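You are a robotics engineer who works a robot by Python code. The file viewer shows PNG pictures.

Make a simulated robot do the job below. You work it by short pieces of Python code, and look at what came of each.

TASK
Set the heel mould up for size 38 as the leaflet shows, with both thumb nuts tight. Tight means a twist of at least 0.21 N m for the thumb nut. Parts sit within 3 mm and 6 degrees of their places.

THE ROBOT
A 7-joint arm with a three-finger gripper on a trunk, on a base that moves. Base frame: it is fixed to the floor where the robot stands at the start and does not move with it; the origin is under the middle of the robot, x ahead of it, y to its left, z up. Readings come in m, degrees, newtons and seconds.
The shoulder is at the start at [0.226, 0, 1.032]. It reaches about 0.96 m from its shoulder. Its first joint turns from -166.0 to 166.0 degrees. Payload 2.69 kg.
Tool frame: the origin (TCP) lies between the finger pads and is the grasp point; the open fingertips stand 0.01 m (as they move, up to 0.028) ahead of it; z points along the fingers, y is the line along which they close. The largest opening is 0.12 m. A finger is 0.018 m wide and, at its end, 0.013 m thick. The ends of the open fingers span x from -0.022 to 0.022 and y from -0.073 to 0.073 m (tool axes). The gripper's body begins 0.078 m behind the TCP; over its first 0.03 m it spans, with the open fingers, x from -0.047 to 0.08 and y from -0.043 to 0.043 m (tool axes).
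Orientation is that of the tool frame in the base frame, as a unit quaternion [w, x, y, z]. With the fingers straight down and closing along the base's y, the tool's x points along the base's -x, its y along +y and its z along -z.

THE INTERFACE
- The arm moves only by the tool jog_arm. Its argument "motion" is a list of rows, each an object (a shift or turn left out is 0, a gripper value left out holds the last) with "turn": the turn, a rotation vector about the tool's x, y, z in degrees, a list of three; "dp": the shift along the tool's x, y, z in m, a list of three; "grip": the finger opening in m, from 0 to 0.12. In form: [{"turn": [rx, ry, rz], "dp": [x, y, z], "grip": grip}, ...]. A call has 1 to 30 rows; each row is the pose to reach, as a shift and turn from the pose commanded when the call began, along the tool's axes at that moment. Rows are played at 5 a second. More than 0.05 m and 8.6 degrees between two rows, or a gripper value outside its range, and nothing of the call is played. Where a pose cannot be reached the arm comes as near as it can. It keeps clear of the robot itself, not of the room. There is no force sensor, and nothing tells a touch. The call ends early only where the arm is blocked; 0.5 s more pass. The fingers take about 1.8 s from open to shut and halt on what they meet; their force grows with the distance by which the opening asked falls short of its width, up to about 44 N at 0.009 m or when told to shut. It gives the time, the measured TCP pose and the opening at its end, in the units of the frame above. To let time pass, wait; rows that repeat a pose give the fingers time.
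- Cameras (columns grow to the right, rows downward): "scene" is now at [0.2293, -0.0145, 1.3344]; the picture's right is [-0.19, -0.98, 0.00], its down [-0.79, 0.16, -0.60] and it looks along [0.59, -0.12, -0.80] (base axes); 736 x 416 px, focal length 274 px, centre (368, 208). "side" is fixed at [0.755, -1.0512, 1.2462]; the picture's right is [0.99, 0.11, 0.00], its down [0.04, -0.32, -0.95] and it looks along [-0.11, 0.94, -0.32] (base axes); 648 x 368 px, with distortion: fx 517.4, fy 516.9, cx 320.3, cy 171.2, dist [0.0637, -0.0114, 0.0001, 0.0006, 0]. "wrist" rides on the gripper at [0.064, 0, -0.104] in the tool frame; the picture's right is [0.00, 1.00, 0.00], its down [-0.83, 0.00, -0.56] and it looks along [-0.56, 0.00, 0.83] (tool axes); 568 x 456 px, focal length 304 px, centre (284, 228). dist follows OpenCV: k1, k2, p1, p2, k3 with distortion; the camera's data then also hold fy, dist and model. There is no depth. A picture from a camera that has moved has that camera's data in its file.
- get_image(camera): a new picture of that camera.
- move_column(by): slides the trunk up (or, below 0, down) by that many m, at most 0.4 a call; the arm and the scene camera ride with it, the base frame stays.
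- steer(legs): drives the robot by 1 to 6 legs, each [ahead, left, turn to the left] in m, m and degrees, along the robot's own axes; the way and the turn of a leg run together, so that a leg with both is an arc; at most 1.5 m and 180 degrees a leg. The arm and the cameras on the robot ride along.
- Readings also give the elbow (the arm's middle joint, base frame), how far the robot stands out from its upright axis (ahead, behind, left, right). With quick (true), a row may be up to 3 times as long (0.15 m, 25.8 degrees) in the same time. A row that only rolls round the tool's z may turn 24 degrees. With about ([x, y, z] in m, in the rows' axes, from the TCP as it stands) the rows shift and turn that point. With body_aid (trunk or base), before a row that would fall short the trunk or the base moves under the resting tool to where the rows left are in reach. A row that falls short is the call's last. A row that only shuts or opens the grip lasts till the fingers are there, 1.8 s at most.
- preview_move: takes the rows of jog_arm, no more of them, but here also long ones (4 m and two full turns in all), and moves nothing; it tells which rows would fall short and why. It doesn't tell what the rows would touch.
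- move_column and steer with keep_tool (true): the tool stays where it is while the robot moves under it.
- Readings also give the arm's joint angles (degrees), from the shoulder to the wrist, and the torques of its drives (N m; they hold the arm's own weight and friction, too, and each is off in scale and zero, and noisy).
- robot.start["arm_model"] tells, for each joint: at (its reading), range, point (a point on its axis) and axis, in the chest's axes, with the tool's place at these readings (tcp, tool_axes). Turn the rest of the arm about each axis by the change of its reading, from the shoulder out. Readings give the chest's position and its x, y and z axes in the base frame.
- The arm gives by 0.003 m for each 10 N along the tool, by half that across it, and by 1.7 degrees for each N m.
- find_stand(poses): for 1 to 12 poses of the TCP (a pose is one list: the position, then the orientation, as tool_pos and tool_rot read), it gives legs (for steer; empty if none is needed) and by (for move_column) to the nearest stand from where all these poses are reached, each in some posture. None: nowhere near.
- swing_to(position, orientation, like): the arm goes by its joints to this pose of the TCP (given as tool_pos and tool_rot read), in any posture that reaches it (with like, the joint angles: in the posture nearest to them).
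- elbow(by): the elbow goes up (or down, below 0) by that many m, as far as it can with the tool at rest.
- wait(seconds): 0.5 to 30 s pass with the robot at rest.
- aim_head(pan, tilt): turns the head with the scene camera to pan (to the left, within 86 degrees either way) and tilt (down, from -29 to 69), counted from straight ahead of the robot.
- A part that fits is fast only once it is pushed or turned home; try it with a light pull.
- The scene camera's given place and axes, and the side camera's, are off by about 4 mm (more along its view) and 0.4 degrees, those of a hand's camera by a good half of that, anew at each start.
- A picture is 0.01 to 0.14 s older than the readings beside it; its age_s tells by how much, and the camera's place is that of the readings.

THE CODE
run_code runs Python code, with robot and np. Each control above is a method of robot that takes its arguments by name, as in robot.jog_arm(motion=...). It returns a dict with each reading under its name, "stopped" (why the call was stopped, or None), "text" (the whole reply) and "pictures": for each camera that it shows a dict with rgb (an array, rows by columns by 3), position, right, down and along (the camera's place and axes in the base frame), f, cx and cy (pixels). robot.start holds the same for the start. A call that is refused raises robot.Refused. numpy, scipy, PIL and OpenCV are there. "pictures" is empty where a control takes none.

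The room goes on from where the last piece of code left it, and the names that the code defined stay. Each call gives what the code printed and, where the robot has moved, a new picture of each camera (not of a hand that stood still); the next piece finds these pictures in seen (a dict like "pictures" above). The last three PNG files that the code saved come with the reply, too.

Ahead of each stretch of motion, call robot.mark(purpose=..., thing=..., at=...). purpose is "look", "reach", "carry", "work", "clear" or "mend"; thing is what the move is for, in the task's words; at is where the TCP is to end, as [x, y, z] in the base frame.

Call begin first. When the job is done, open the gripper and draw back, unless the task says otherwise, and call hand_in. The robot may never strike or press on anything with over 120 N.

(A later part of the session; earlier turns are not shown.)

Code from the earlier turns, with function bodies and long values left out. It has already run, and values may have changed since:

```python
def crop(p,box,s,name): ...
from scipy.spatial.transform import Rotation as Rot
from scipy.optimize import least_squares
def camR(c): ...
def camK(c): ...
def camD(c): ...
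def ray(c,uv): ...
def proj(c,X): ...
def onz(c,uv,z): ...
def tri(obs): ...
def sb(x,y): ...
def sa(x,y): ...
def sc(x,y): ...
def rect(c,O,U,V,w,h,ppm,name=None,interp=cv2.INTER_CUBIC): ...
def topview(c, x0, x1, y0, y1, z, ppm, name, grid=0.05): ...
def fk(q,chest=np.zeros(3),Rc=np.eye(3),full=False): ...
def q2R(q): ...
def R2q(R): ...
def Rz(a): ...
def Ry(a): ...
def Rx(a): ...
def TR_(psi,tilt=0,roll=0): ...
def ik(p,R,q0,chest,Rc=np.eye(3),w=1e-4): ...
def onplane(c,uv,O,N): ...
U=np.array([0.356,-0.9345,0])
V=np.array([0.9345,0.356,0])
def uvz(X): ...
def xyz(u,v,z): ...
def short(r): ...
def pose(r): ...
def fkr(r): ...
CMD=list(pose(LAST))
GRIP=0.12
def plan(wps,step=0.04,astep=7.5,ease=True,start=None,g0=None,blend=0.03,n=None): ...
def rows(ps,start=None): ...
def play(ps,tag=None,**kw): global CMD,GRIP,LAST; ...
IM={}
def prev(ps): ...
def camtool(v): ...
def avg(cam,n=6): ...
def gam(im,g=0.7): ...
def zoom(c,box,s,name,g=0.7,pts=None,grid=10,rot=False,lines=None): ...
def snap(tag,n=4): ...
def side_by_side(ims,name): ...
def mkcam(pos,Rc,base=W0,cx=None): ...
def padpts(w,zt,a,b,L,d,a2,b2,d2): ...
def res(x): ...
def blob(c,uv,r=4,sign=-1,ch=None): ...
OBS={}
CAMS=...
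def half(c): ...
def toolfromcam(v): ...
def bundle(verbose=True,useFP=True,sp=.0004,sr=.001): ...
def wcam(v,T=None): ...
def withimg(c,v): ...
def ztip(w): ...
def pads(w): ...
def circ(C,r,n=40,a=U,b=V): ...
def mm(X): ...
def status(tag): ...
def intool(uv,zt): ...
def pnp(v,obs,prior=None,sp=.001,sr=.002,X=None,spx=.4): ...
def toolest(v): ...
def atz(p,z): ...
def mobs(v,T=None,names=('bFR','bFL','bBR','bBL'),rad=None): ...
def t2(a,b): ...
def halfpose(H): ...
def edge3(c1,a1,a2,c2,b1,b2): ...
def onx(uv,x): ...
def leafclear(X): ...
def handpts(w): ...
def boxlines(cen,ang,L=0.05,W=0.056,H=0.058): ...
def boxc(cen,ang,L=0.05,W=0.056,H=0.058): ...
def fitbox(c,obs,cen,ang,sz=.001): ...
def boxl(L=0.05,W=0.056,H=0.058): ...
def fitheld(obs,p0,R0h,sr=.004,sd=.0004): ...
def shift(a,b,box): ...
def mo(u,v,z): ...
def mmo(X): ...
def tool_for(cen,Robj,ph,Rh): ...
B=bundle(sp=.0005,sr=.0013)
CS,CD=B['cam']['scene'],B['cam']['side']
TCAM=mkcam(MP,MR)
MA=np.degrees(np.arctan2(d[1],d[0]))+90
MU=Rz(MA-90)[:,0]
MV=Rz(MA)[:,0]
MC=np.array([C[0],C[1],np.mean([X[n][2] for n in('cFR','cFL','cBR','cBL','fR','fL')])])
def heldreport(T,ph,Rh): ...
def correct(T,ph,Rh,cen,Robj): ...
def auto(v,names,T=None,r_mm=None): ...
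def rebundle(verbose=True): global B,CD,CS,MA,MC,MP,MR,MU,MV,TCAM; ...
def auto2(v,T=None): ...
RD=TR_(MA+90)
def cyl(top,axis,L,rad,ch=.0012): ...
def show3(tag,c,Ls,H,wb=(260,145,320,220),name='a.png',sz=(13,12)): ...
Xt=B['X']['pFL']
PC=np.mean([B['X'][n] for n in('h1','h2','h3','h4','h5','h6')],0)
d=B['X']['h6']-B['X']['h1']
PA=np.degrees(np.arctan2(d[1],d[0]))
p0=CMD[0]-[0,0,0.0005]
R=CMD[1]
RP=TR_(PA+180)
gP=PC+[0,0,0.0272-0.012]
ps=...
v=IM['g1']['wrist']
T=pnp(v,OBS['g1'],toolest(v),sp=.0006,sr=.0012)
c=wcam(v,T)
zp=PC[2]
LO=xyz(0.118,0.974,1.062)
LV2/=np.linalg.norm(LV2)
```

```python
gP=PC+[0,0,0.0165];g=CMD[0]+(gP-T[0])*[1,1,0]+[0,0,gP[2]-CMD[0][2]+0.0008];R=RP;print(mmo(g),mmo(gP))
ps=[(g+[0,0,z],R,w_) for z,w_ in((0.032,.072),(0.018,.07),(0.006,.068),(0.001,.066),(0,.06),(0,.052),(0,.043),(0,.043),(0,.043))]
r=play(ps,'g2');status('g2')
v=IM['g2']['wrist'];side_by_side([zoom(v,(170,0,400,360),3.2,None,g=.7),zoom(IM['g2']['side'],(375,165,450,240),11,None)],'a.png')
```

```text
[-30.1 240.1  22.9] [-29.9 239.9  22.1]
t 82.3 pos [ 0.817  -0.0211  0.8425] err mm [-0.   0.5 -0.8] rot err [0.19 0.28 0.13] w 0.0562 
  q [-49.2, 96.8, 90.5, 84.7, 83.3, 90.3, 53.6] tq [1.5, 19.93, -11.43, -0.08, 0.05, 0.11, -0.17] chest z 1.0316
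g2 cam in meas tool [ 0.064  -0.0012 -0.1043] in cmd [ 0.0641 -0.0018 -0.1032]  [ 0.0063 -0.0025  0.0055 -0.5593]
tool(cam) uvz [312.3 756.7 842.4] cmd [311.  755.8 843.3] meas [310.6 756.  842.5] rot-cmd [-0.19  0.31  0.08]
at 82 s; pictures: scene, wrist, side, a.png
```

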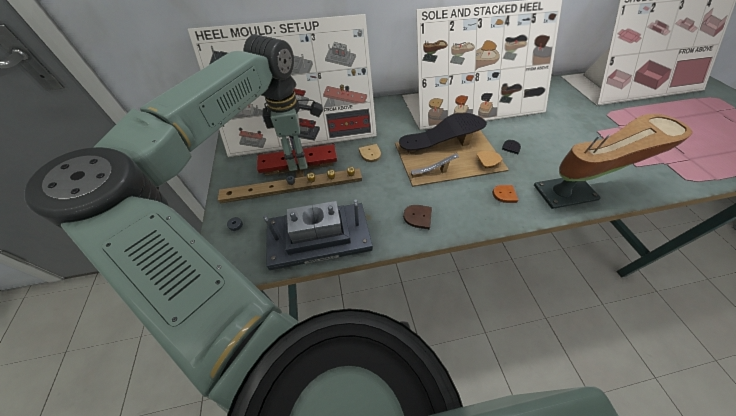

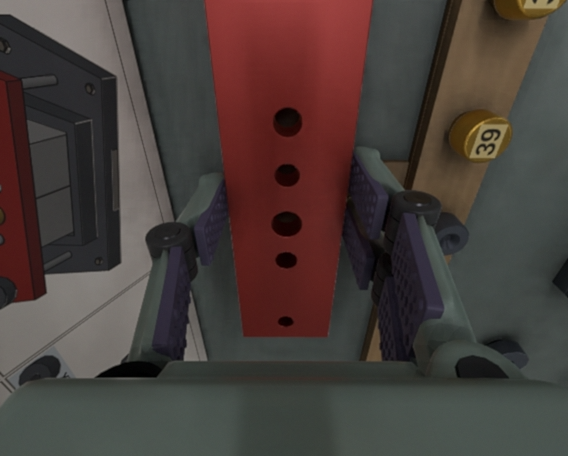

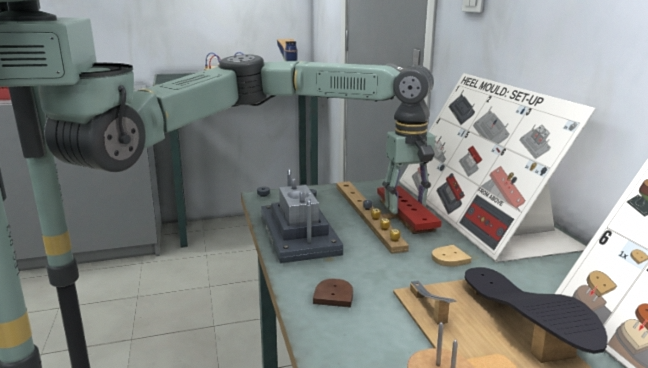

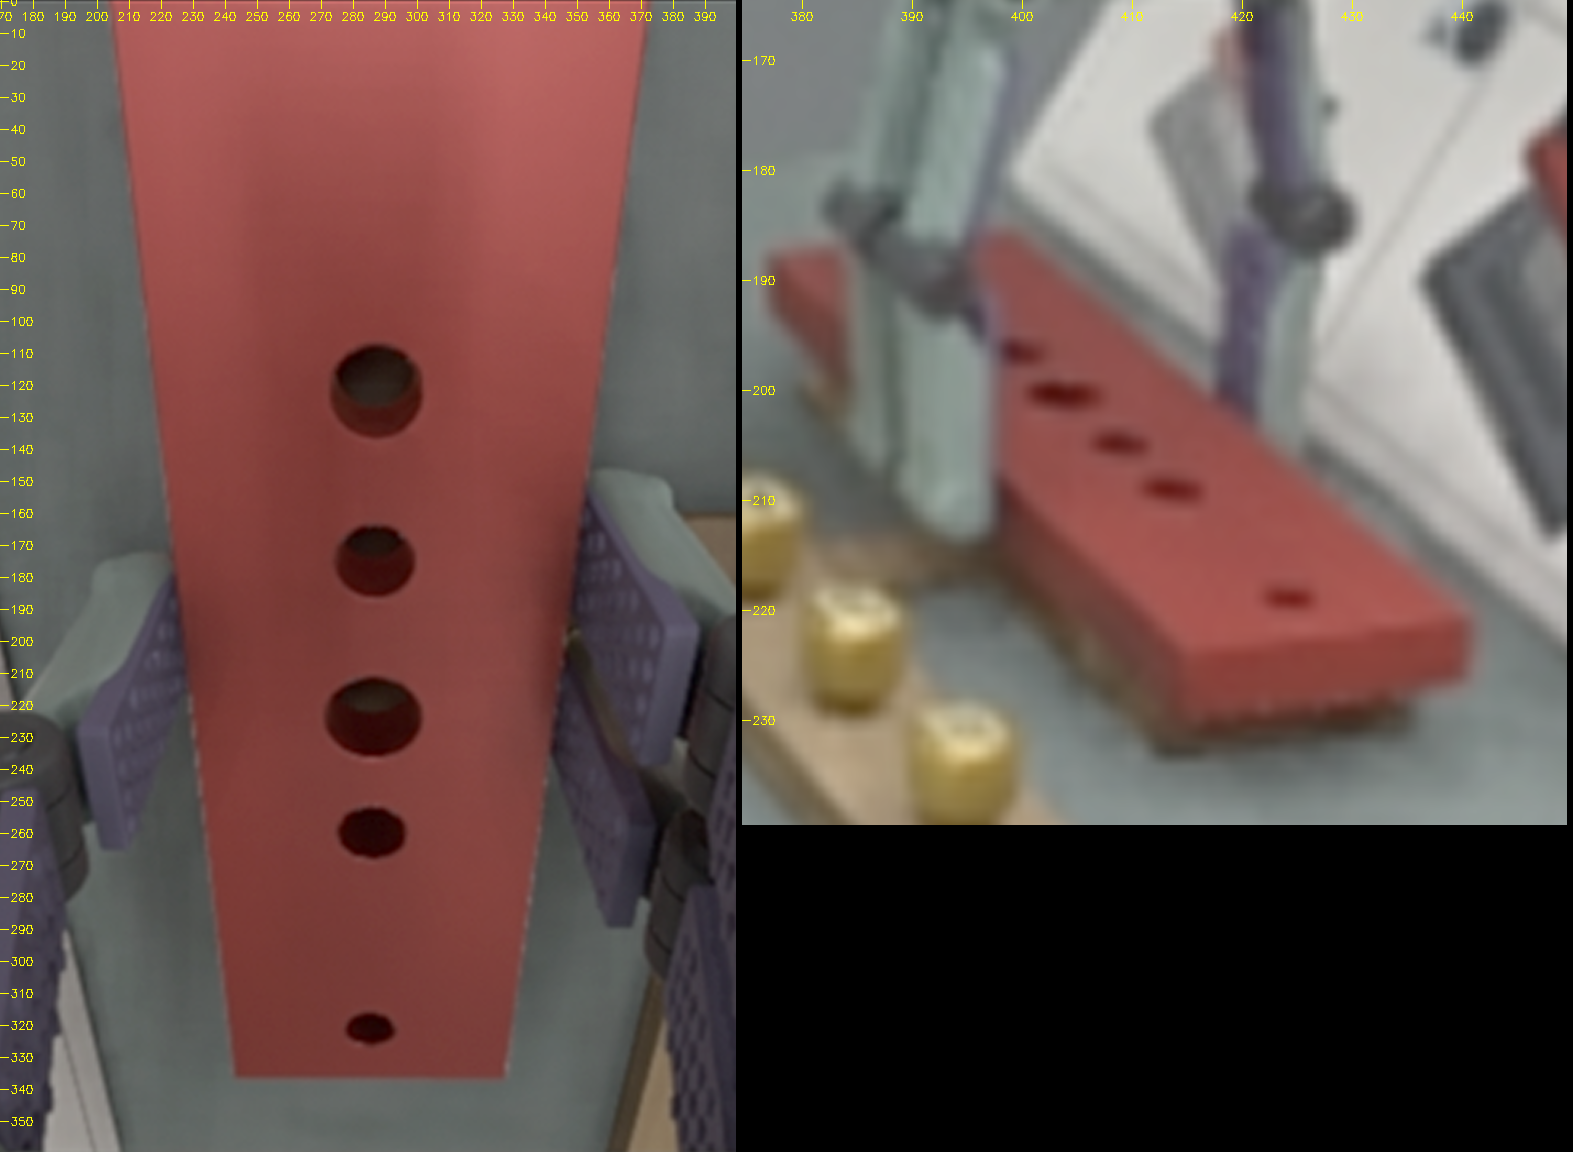

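```python
T=toolest(v);phP=T[1].T@(PC-T[0]);RhP=T[1].T@Rz(PA);print(phP)
PL=dict(h1=(-.0859,0,0),h2=(-.0359,0,0),h3=(-.013,0,0),h4=(.013,0,0),h5=(.0359,0,0),h6=(.0859,0,0),pBL=(-.101,.0277,0),pFL=(-.101,-.0277,0))
pt,Rt=tool_for(mo(0,0,0.0597+0.013),Rz(MA-90),phP,RhP);print(mmo(pt))
pre=pt+[0,0,0.033];p0=CMD[0].copy()
ps=[(p0+[0,0,z],CMD[1],GRIP) for z in(0.005,0.016)]
ps+=plan([(p0+[0,0,.075]-MV*.01,CMD[1]),(mo(-0.015,0.12,0.142),Rt),(pt+[0,0,0.052],Rt),(pre,Rt)],step=0.03,blend=.02,start=ps[-1][:2])
for p,R_,g in ps: print(mmo(p+R_@(phP+RhP@[0,0,-.013])),end=' ')
robot.mark(purpose='carry',thing='red plate',at=[float(x) for x in pre])
r=play(ps,'g3');status('g3')
v=IM['g3']['wrist'];side_by_side([zoom(v,(160,0,410,360),3.2,None,g=.7),zoom(IM['g3']['side'],(265,150,340,250),10,None)],'a.png')
zoom(IM['g3']['scene'],(250,180,380,275),11,'b.png');
```

```text
[-0.      0.0005  0.0167]
[ 0.1  0.5 89.4]
[-30.1 239.6  -1.8] [-30.1 239.6   9.2] [-30.1 237.1  24.2] [-30.  232.1  51.3] [-28.5 218.4  71.1] [-25.2 194.1  82.4] [-21.8 168.5  92.6] [-18.3 143.  102.8] [-14.8 116.9 110.5] [-11.3  89.8 112.1] [ -7.9  62.3 112. ] [ -4.4  34.8 111.9] [ -1.3   9.9 109.1] [  0.   0. 101.] [ 0.   0.  92.7] t 85.7 pos [ 0.6051 -0.1369  0.9428] err mm [ 0.2 -0.1 -0. ] rot err [0.06 0.09 0.04] w 0.0562 
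  q [-74.7, 105.0, 70.6, 130.2, 66.0, 94.6, 30.0] tq [2.03, 13.01, -10.37, -2.83, -0.01, 0.31, -0.13] chest z 1.0316
g3 cam in meas tool [ 0.0631  0.0004 -0.1025] in cmd [ 0.0634  0.0001 -0.1024]  [ 0.0044  0.0001  0.0023 -0.5544]
tool(cam) uvz [344.4 515.9 940.8] cmd [343.2 516.6 942.8] meas [343.3 516.7 942.8] rot-cmd [-0.03 -0.04 -0.02]
at 86 s; pictures: scene, wrist, side, a.png, b.png
```

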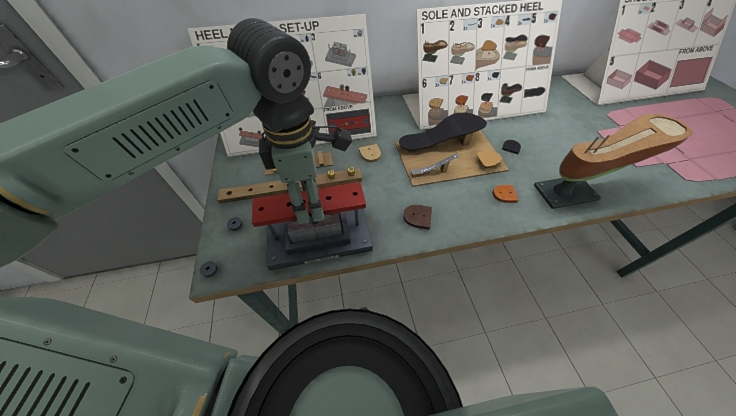

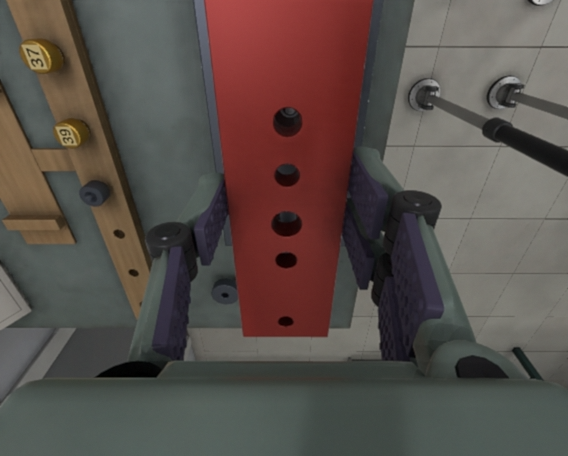

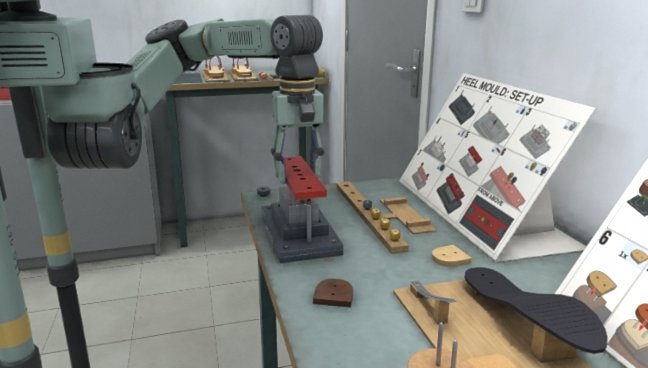

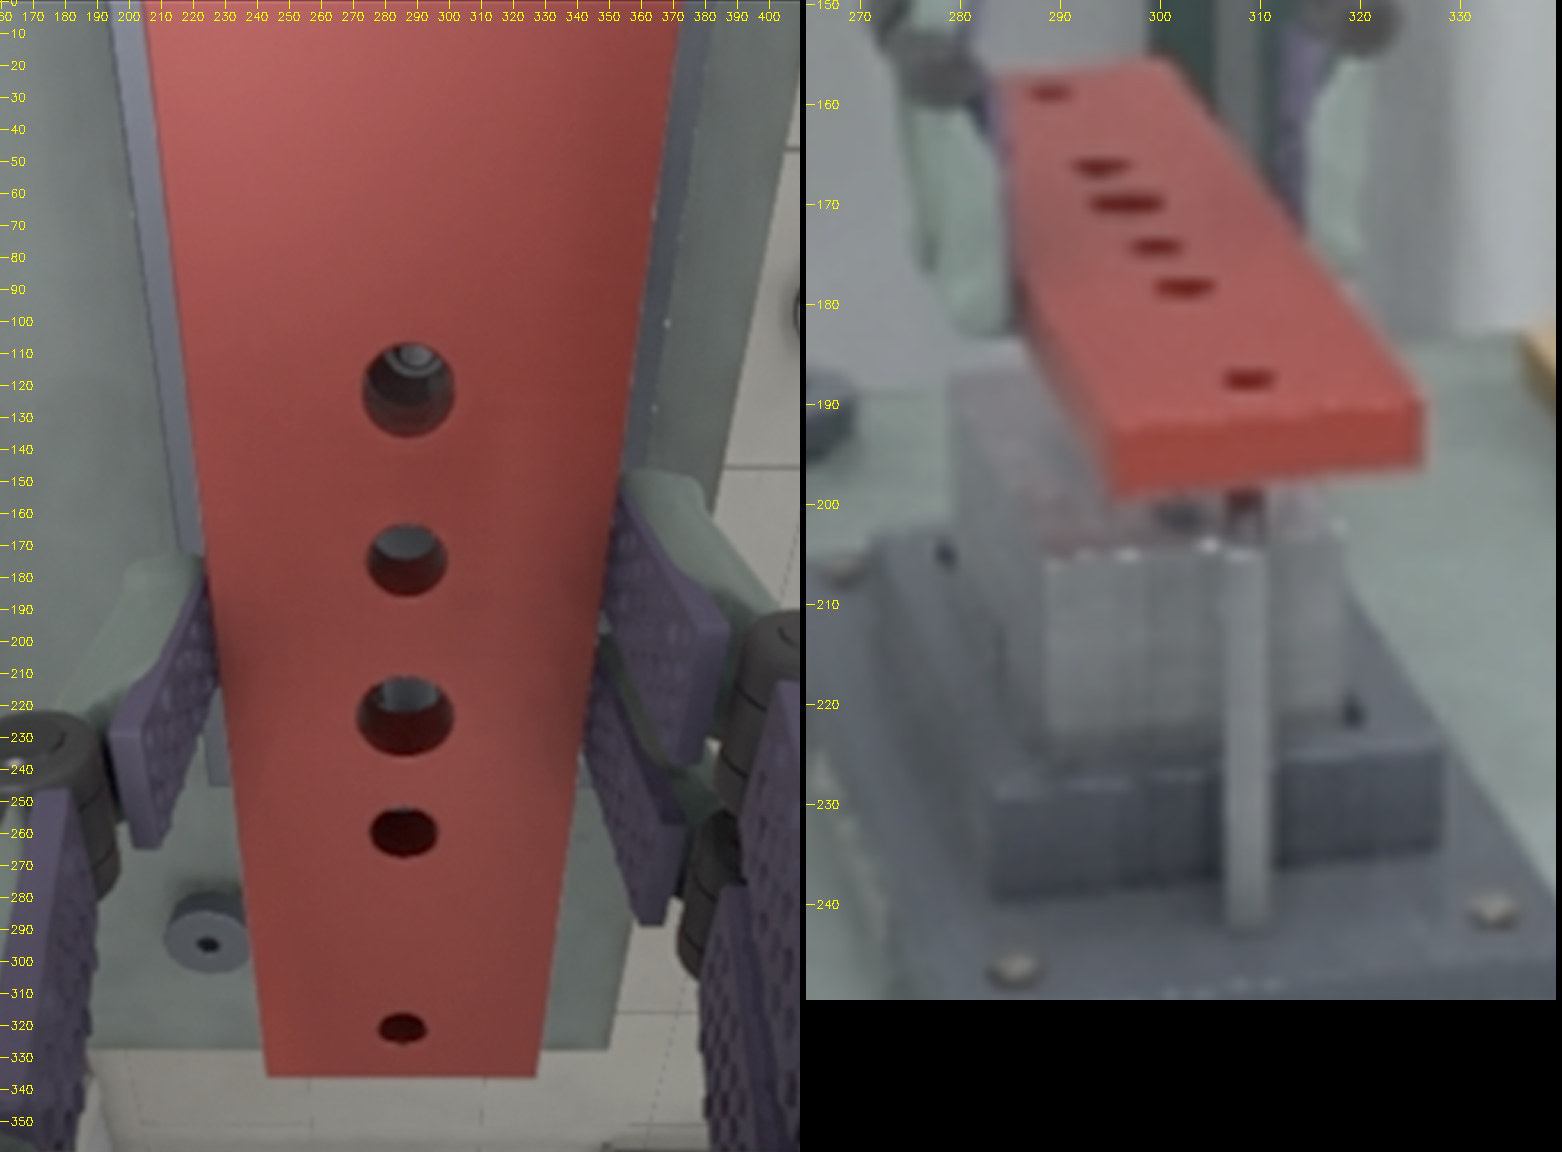

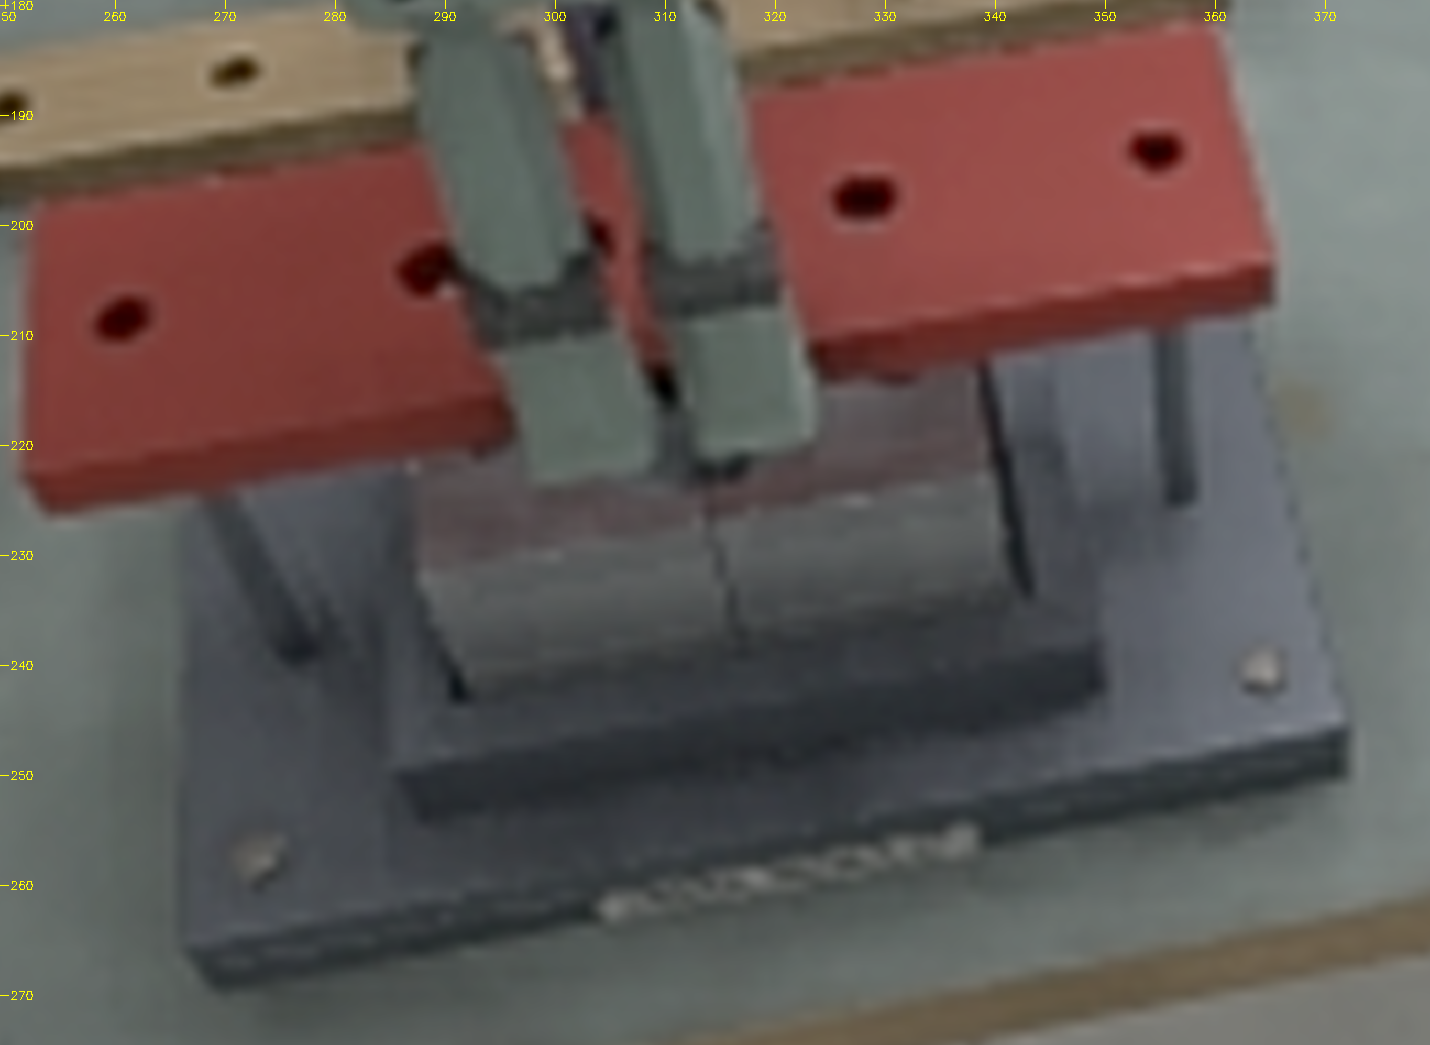

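```python
def rescene(tag,names=('bFL','bFR','nn','nf')):
    im=IM[tag]['scene'];ref=CAMS['scene'];d=[]
    for box in[(195,255,225,285),(400,200,440,235),(485,180,525,210),(262,248,300,275),(340,232,378,260)]:
        s=shift(ref,im,box)
        if s is not None and s[1]>.93: d.append(s[0])
    d=np.median(d,0);c=dict(CS);c['cx']+=float(d[0]);c['cy']+=float(d[1]);print('scene shift',d);return c
cs=rescene('g3');sI=IM['g3']['scene'];dI=IM['g3']['side']
for n,a_,b_ in(('h1',(260.7,208.5),(289,158.8)),('h5',(328.2,197.4),(302.5,178.3)),('h6',(354.6,193.1),(309,187.5))):
    a_=blob(sI,a_,4.5,-1,0);b_=blob(dI,b_,4,-1,0);Xh,e=tri([(cs,a_),(CD,b_)]);print(n,mmo(Xh),e)
B['X']['dR']=onz(wcam(IM['e5']['wrist'],pnp(IM['e5']['wrist'],dict(sL=(286.1,249),**auto(IM['e5']['wrist'],['rh'])),toolest(IM['e5']['wrist']),sp=.0006,sr=.0012)),(288.7,15.2),MC[2]+.0795);print('dowel R',mmo(B['X']['dR']))
o=dict(dR=(288.6,109.7),nf=blob(v,(224.5,294.7),6),dp=(91,195.5));c=wcam(v,toolest(v));print(proj(c,[B['X'][n] for n in o]));o.pop('dp')
T=pnp(v,o,toolest(v),sp=.0006,sr=.0012);c=wcam(v,T)
print('base edges',[mmo(onz(c,q,MC[2])) for q in[(194.5,2),(215.5,160),(383,2),(368,100)]])
ob=dict(h5=(287.2,121.6),h4=(286.7,174.7),h3=(286.1,223.4),h2=(285.8,259.6),h1=(285.3,321),pBL=(243,336.3),pFL=(327.2,336.3))
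def fitplate(ob):
    def f(x):
        Rh=Rot.from_rotvec(x[3:]).as_matrix()@RhP
        return np.r_[(proj(TCAM,[phP+x[:3]+Rh@PL[k] for k in ob])-list(ob.values())).ravel()/.3,x[:3]/.001,x[3:]/.005]
    s=least_squares(f,np.zeros(6),x_scale=.001);print(s.x[:3]*1e3,np.degrees(s.x[3:]),np.round(s.fun[:-6]*.3,1));return phP+s.x[:3],Rot.from_rotvec(s.x[3:]).as_matrix()@RhP
ph2,Rh2=fitplate(ob)
for n in('h1','h2','h5','h6'): print(n,mmo(T[0]+T[1]@(ph2+Rh2@PL[n])))
```

```text
scene shift [ 0.3 -0.6]
h1 [-88.2   1.6 105. ] [array([0.1, 0.3]), array([ 0.2, -0.2])]
h5 [ 34.3   0.5 107.3] [array([0. , 0.1]), array([ 0.1, -0.1])]
h6 [ 84.7   1.9 105.2] [array([0.1, 0.3]), array([ 0.2, -0.2])]
pnp [307.5 516.2 949.2] d [ 0.4 -0.3 -0.5] drot [-0.03 -0.03 -0.01] res [ 0.   0.   0.1 -0.3]
dowel R [35.9 -0.1 79.5]
[[287.6923 108.1896]
 [224.0957 294.9712]
 [ 89.7117 197.028 ]]
pnp [344.3 516.8 942.4] d [0.6 0.4 0.3] drot [0.01 0.03 0.  ] res [-0.1 -0.2 -0.1  0.3]
base edges [array([79.9, 56.5,  0. ]), array([-21. ,  56.1,   0. ]), array([ 80.3, -58.1,   0. ]), array([ 24.3, -57.9,   0. ])]
[ 0.079  -0.518   0.0964] [ 0.0662 -0.1318 -0.0215] [-0.   0.1 -0.  -0.1  0.1  0.2  0.  -0.1 -0.   0.  -0.3 -0.1  0.3 -0. ]
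h1 [-84.7   0.7 105.4]
h2 [-34.7   0.7 105.3]
h5 [ 37.1   0.8 105. ]
h6 [ 87.1   0.8 104.9]
at 86 s; pictures: none, as the robot has not moved
```

```python
p0=CMD[0]-MU*0.0005-MV*0.0009;R=Rz(-0.08)@CMD[1]
robot.mark(purpose='carry',thing='red plate',at=[float(x) for x in p0-[0,0,.033]])
r=play([(p0-[0,0,z],R,GRIP) for z in(0.002,0.005,0.007,0.009,0.011,0.013,0.015,0.017)],'g4');status('g4')
v=IM['g4']['wrist'];print(shift(IM['g3']['wrist'],v,(268,245,304,275)),shift(IM['g3']['wrist'],v,(270,308,302,334)))
side_by_side([zoom(v,(250,90,325,280),5.5,None,g=.6),zoom(IM['g4']['side'],(265,150,340,250),10,None)],'a.png')
```

```text
t 87.6 pos [ 0.6035 -0.137   0.9245] err mm [-0.4 -0.3 -1.3] rot err [0.06 0.09 0.12] w 0.0562 
  q [-74.9, 104.0, 72.8, 131.6, 68.2, 93.3, 29.6] tq [1.32, 12.46, -10.5, -2.56, 0.02, 0.28, -0.14] chest z 1.0316
g4 cam in meas tool [ 0.0638 -0.0015 -0.106 ] in cmd [ 0.0642 -0.0014 -0.1046]  [ 0.0048  0.0015  0.0014 -0.555 ]
tool(cam) uvz [344.6 516.5 926. ] cmd [342.7 515.7 925.8] meas [342.9 515.2 924.5] rot-cmd [0.04 0.01 0.  ]
(array([0.01, 0.12], dtype=float32), 0.992) (array([0.17, 1.54], dtype=float32), 0.746)
at 88 s; pictures: scene, wrist, side, a.png
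```

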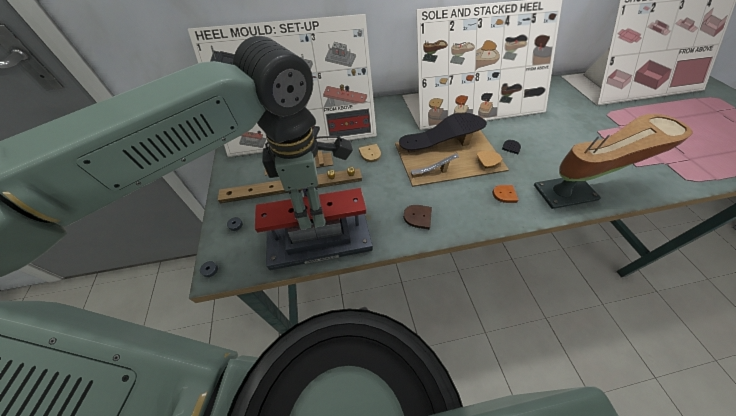

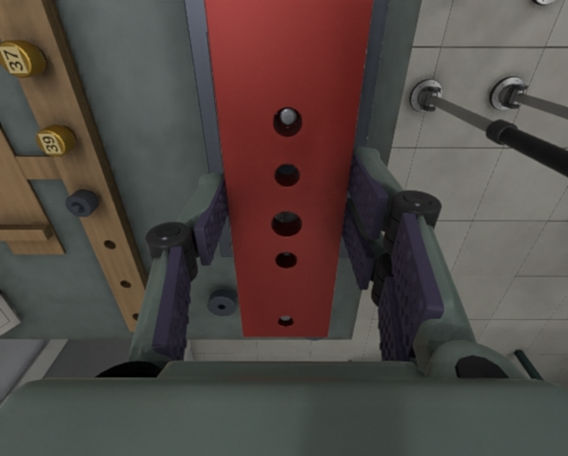

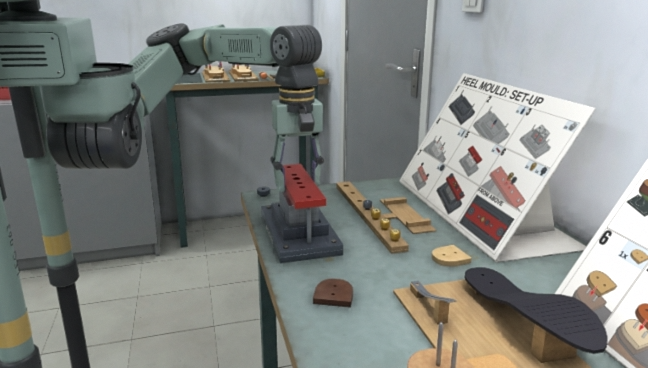

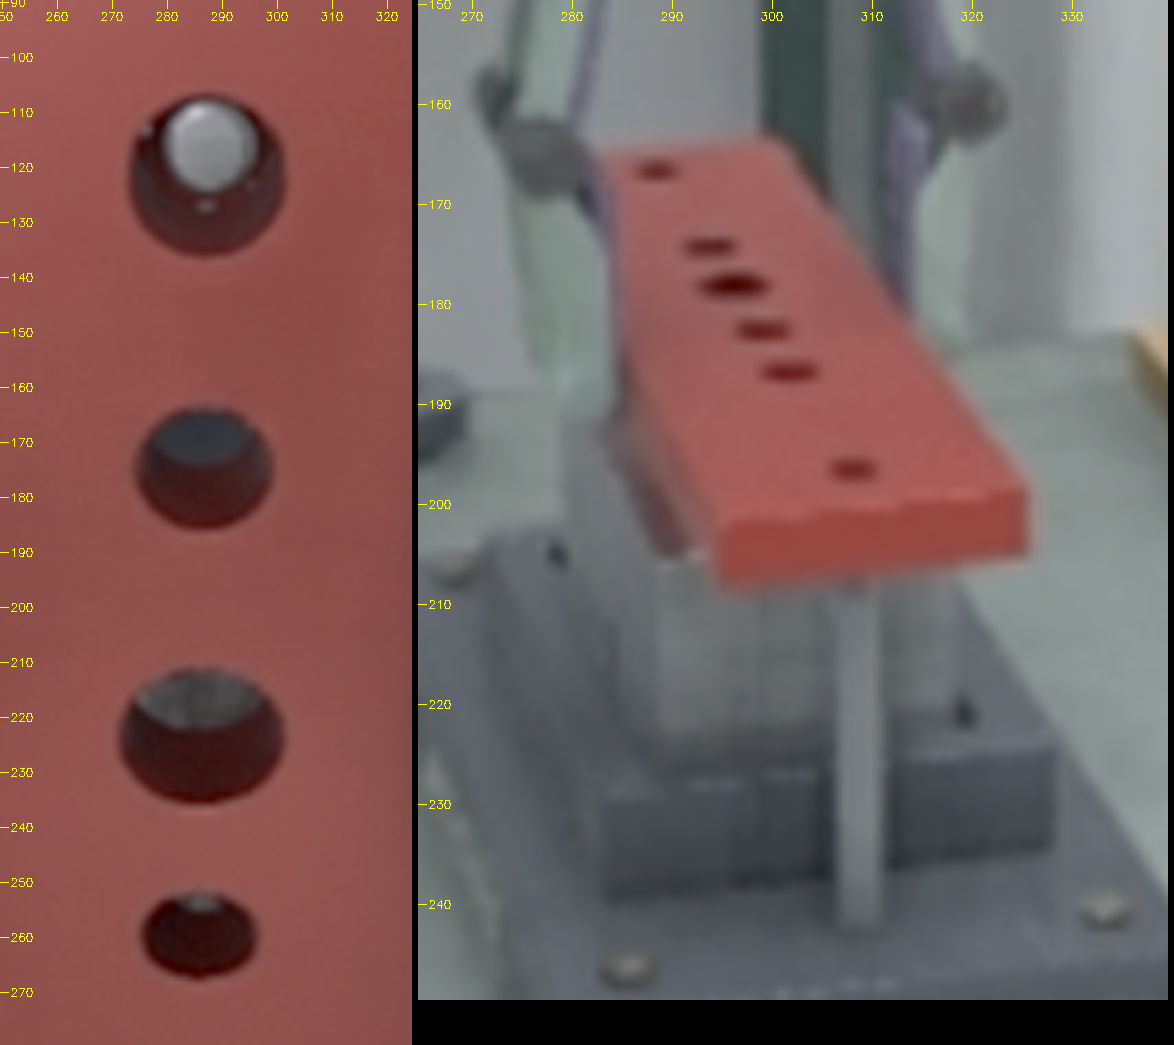

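```python
p0=CMD[0].copy();R=CMD[1]
r=play([(p0-[0,0,z],R,GRIP) for z in(0.004,0.008,0.012,0.0145,0.016,0.0165)],'g5');status('g5')
v=IM['g5']['wrist'];print(shift(IM['g4']['wrist'],v,(268,158,304,192)))
side_by_side([zoom(v,(230,90,345,350),4.2,None,g=.6),zoom(IM['g5']['side'],(265,150,340,250),10,None)],'a.png');zoom(IM['g5']['scene'],(250,180,380,275),10,'b.png');
```

```text
t 88.9 pos [ 0.6036 -0.1371  0.9101] err mm [-0.3 -0.4  0.8] rot err [0.06 0.09 0.12] w 0.0562 
  q [-74.9, 103.1, 74.8, 132.5, 70.2, 92.2, 29.3] tq [2.52, 12.76, -9.2, -2.2, 0.03, 0.36, -0.15] chest z 1.0317
g5 cam in meas tool [ 0.0629 -0.0006 -0.1048] in cmd [ 0.0634 -0.0005 -0.1055]  [ 0.0053  0.0017  0.0015 -0.5568]
tool(cam) uvz [343.6 515.6 910.6] cmd [342.7 515.7 909.3] meas [343.  515.3 910.1] rot-cmd [0.05 0.13 0.02]
(array([0.05, 0.  ], dtype=float32), 0.998)
at 89 s; pictures: scene, wrist, side, a.png, b.png
```

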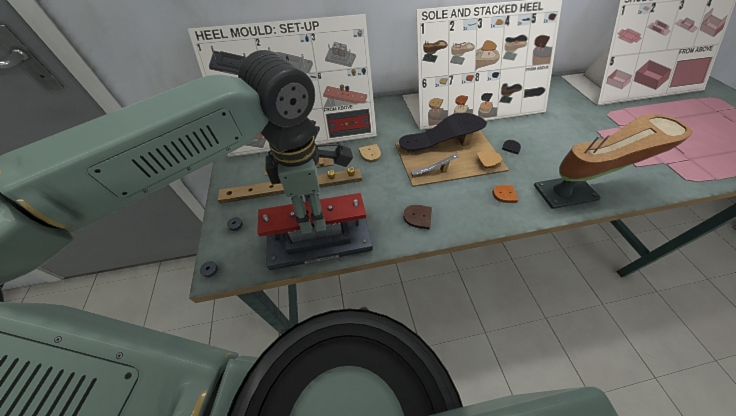

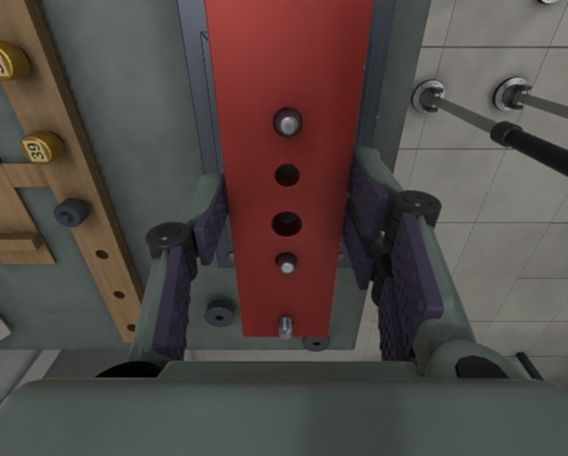

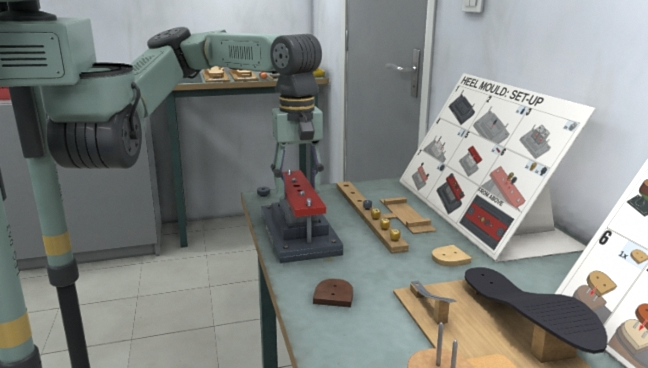

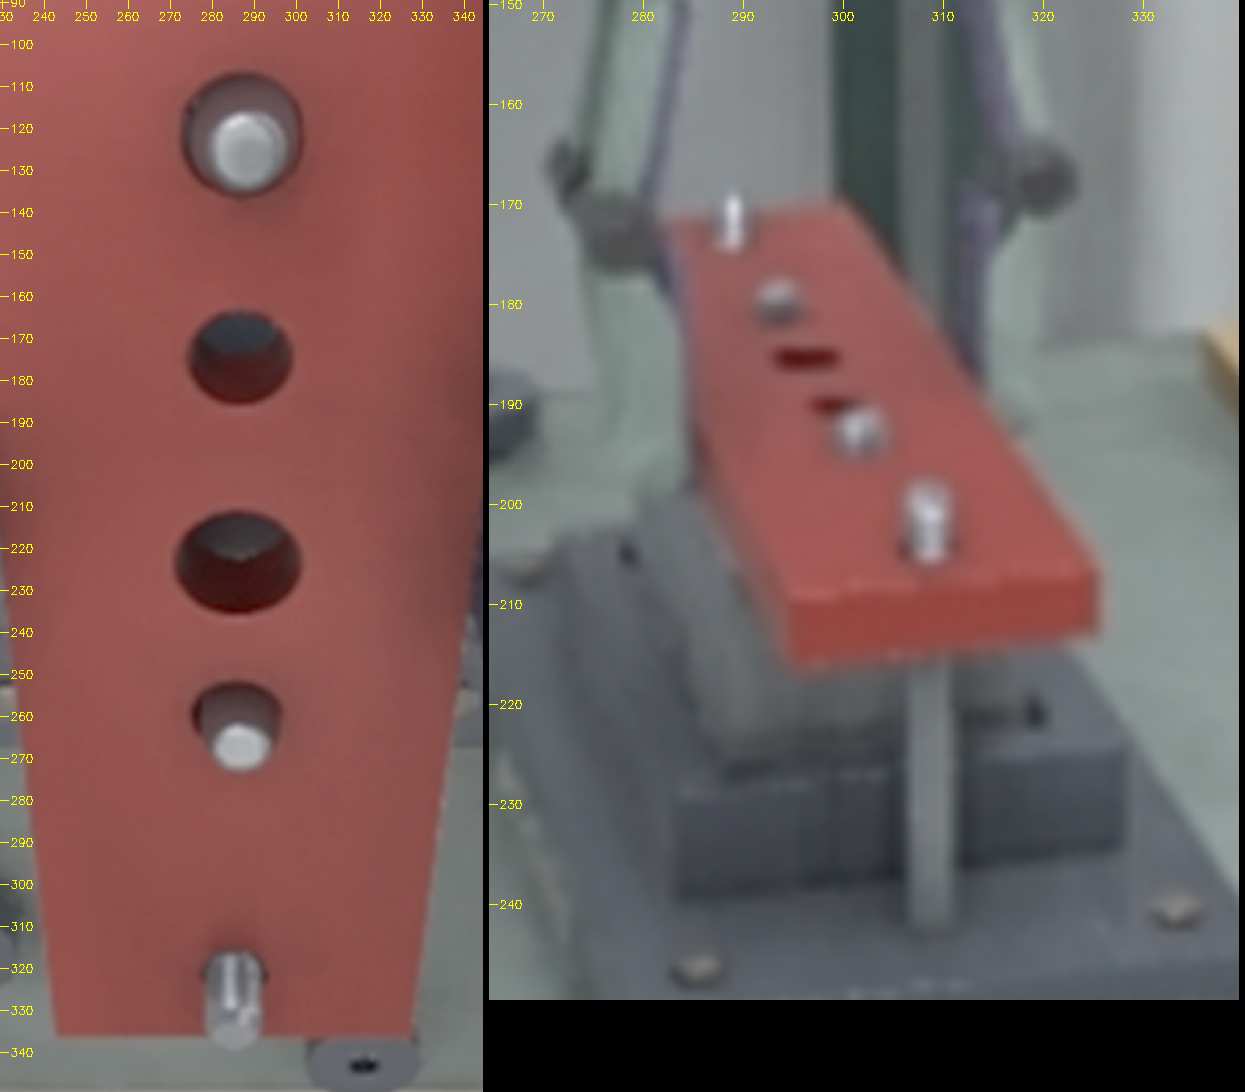

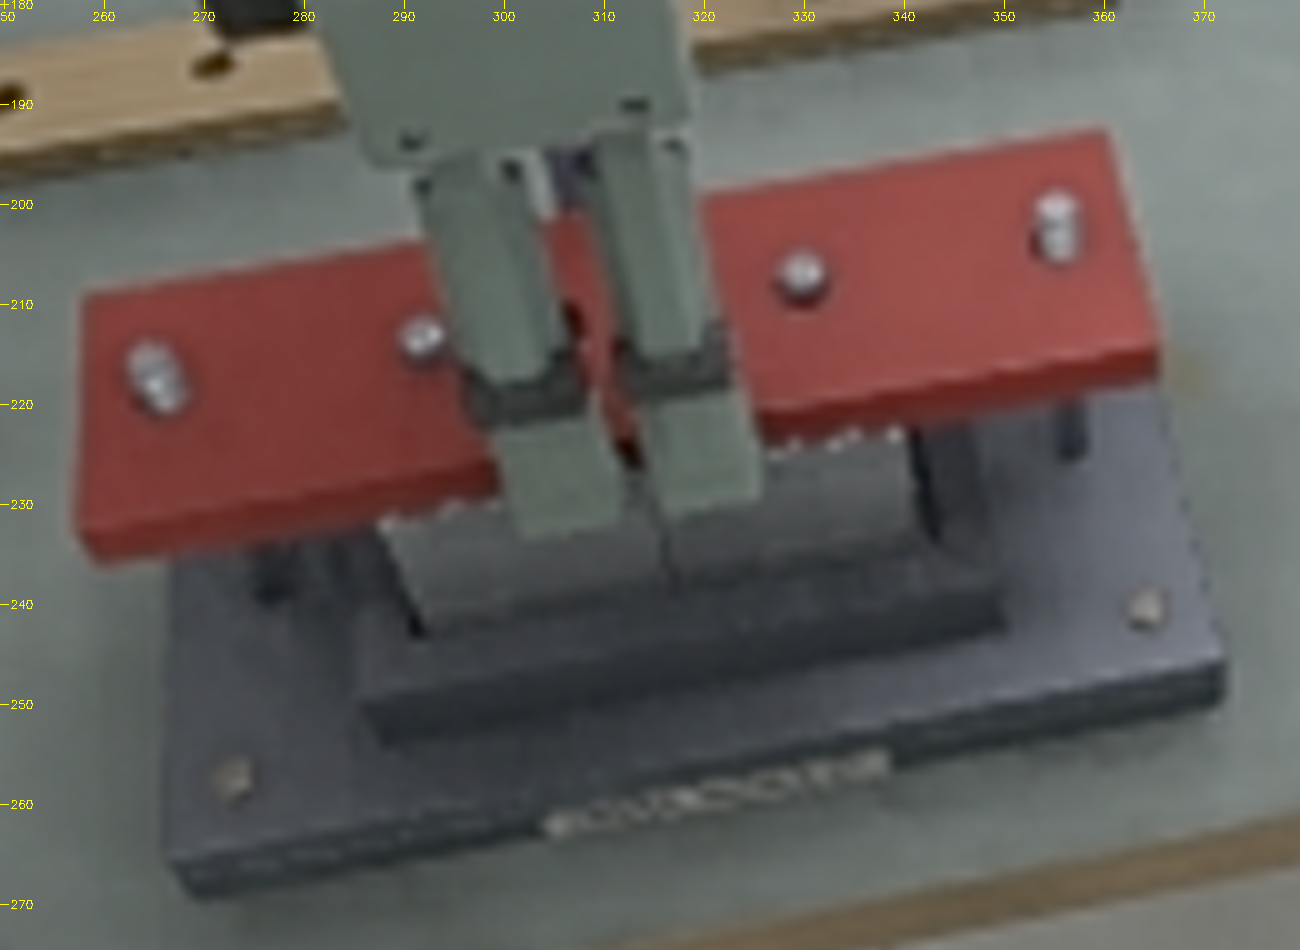

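```python
X38,e=tri([(CD,(394.8,230.6)),(CS,(350.5,169.6)),(B['cam']['m1'],(201.5,298.2))]);print(mmo(X38),e)
p0=CMD[0]+[0,0,0.0008];R=CMD[1]
robot.mark(purpose='clear',thing='red plate',at=[float(x) for x in p0+[0,0,.04]])
r=play([(p0,R,0.056),(p0,R,0.064),(p0+[0,0,.004],R,0.069),(p0+[0,0,.018],R,0.069),(p0+[0,0,.04],RD,0.064)],'g6')
gB=X38+[0,0,0.028-0.010]-RD[:,1]*0.0004
robot.mark(purpose='reach',thing='brass plug for size 38',at=[float(x) for x in gB])
ps=plan([(mo(0.03,0.07,0.14),RD,0.048),(gB+[0,0,0.065],RD,0.034),(gB+[0,0,0.028],RD,0.032)],step=0.035,blend=.025)
r=play(ps,'h1');status('h1')
zoom(IM['g6']['wrist'],(200,0,380,330),3.5,'b.png',g=.7)
v=IM['h1']['wrist'];side_by_side([zoom(v,(235,130,345,290),6.5,None,g=.7),zoom(IM['h1']['side'],(355,190,415,255),13,None)],'a.png')
```

```text
[100.  160.1   9.9] [array([-0.1,  0.1]), array([-0.1, -0.1]), array([-0.1, -0.1])]
t 90.6 pos [ 0.6042 -0.1367  0.9514] err mm [ 0.3 -0.   1.3] rot err [0.22 0.12 0.11] w 0.0635 
  q [-74.9, 105.5, 69.4, 129.9, 64.9, 95.3, 30.1] tq [2.08, 12.36, -9.07, -2.42, 0.02, 0.34, -0.08] chest z 1.0316
g6 cam in meas tool [ 0.0636 -0.     -0.1037] in cmd [ 0.0642 -0.0005 -0.1047]  [ 0.006  -0.0003  0.0036 -0.5595]
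t 92.8 pos [ 0.791  -0.17    0.8747] err mm [ 0.8  1.7 -1.6] rot err [ 0.41 -0.    0.11] w 0.0329 
  q [-44.8, 102.8, 88.5, 102.5, 77.4, 88.7, 31.4] tq [1.5, 16.77, -11.32, -0.73, 0.05, 0.25, -0.14] chest z 1.0317
h1 cam in meas tool [ 0.0634  0.0003 -0.1039] in cmd [ 0.0628 -0.0009 -0.1019]  [ 0.0051  0.0021  0.0011 -0.5583]
tool(cam) uvz [441.9 677.8 874. ] cmd [441.8 677.3 876.3] meas [440.5 678.7 874.7] rot-cmd [0.08 0.24 0.02]
at 93 s; pictures: scene, wrist, side, b.png, a.png
```

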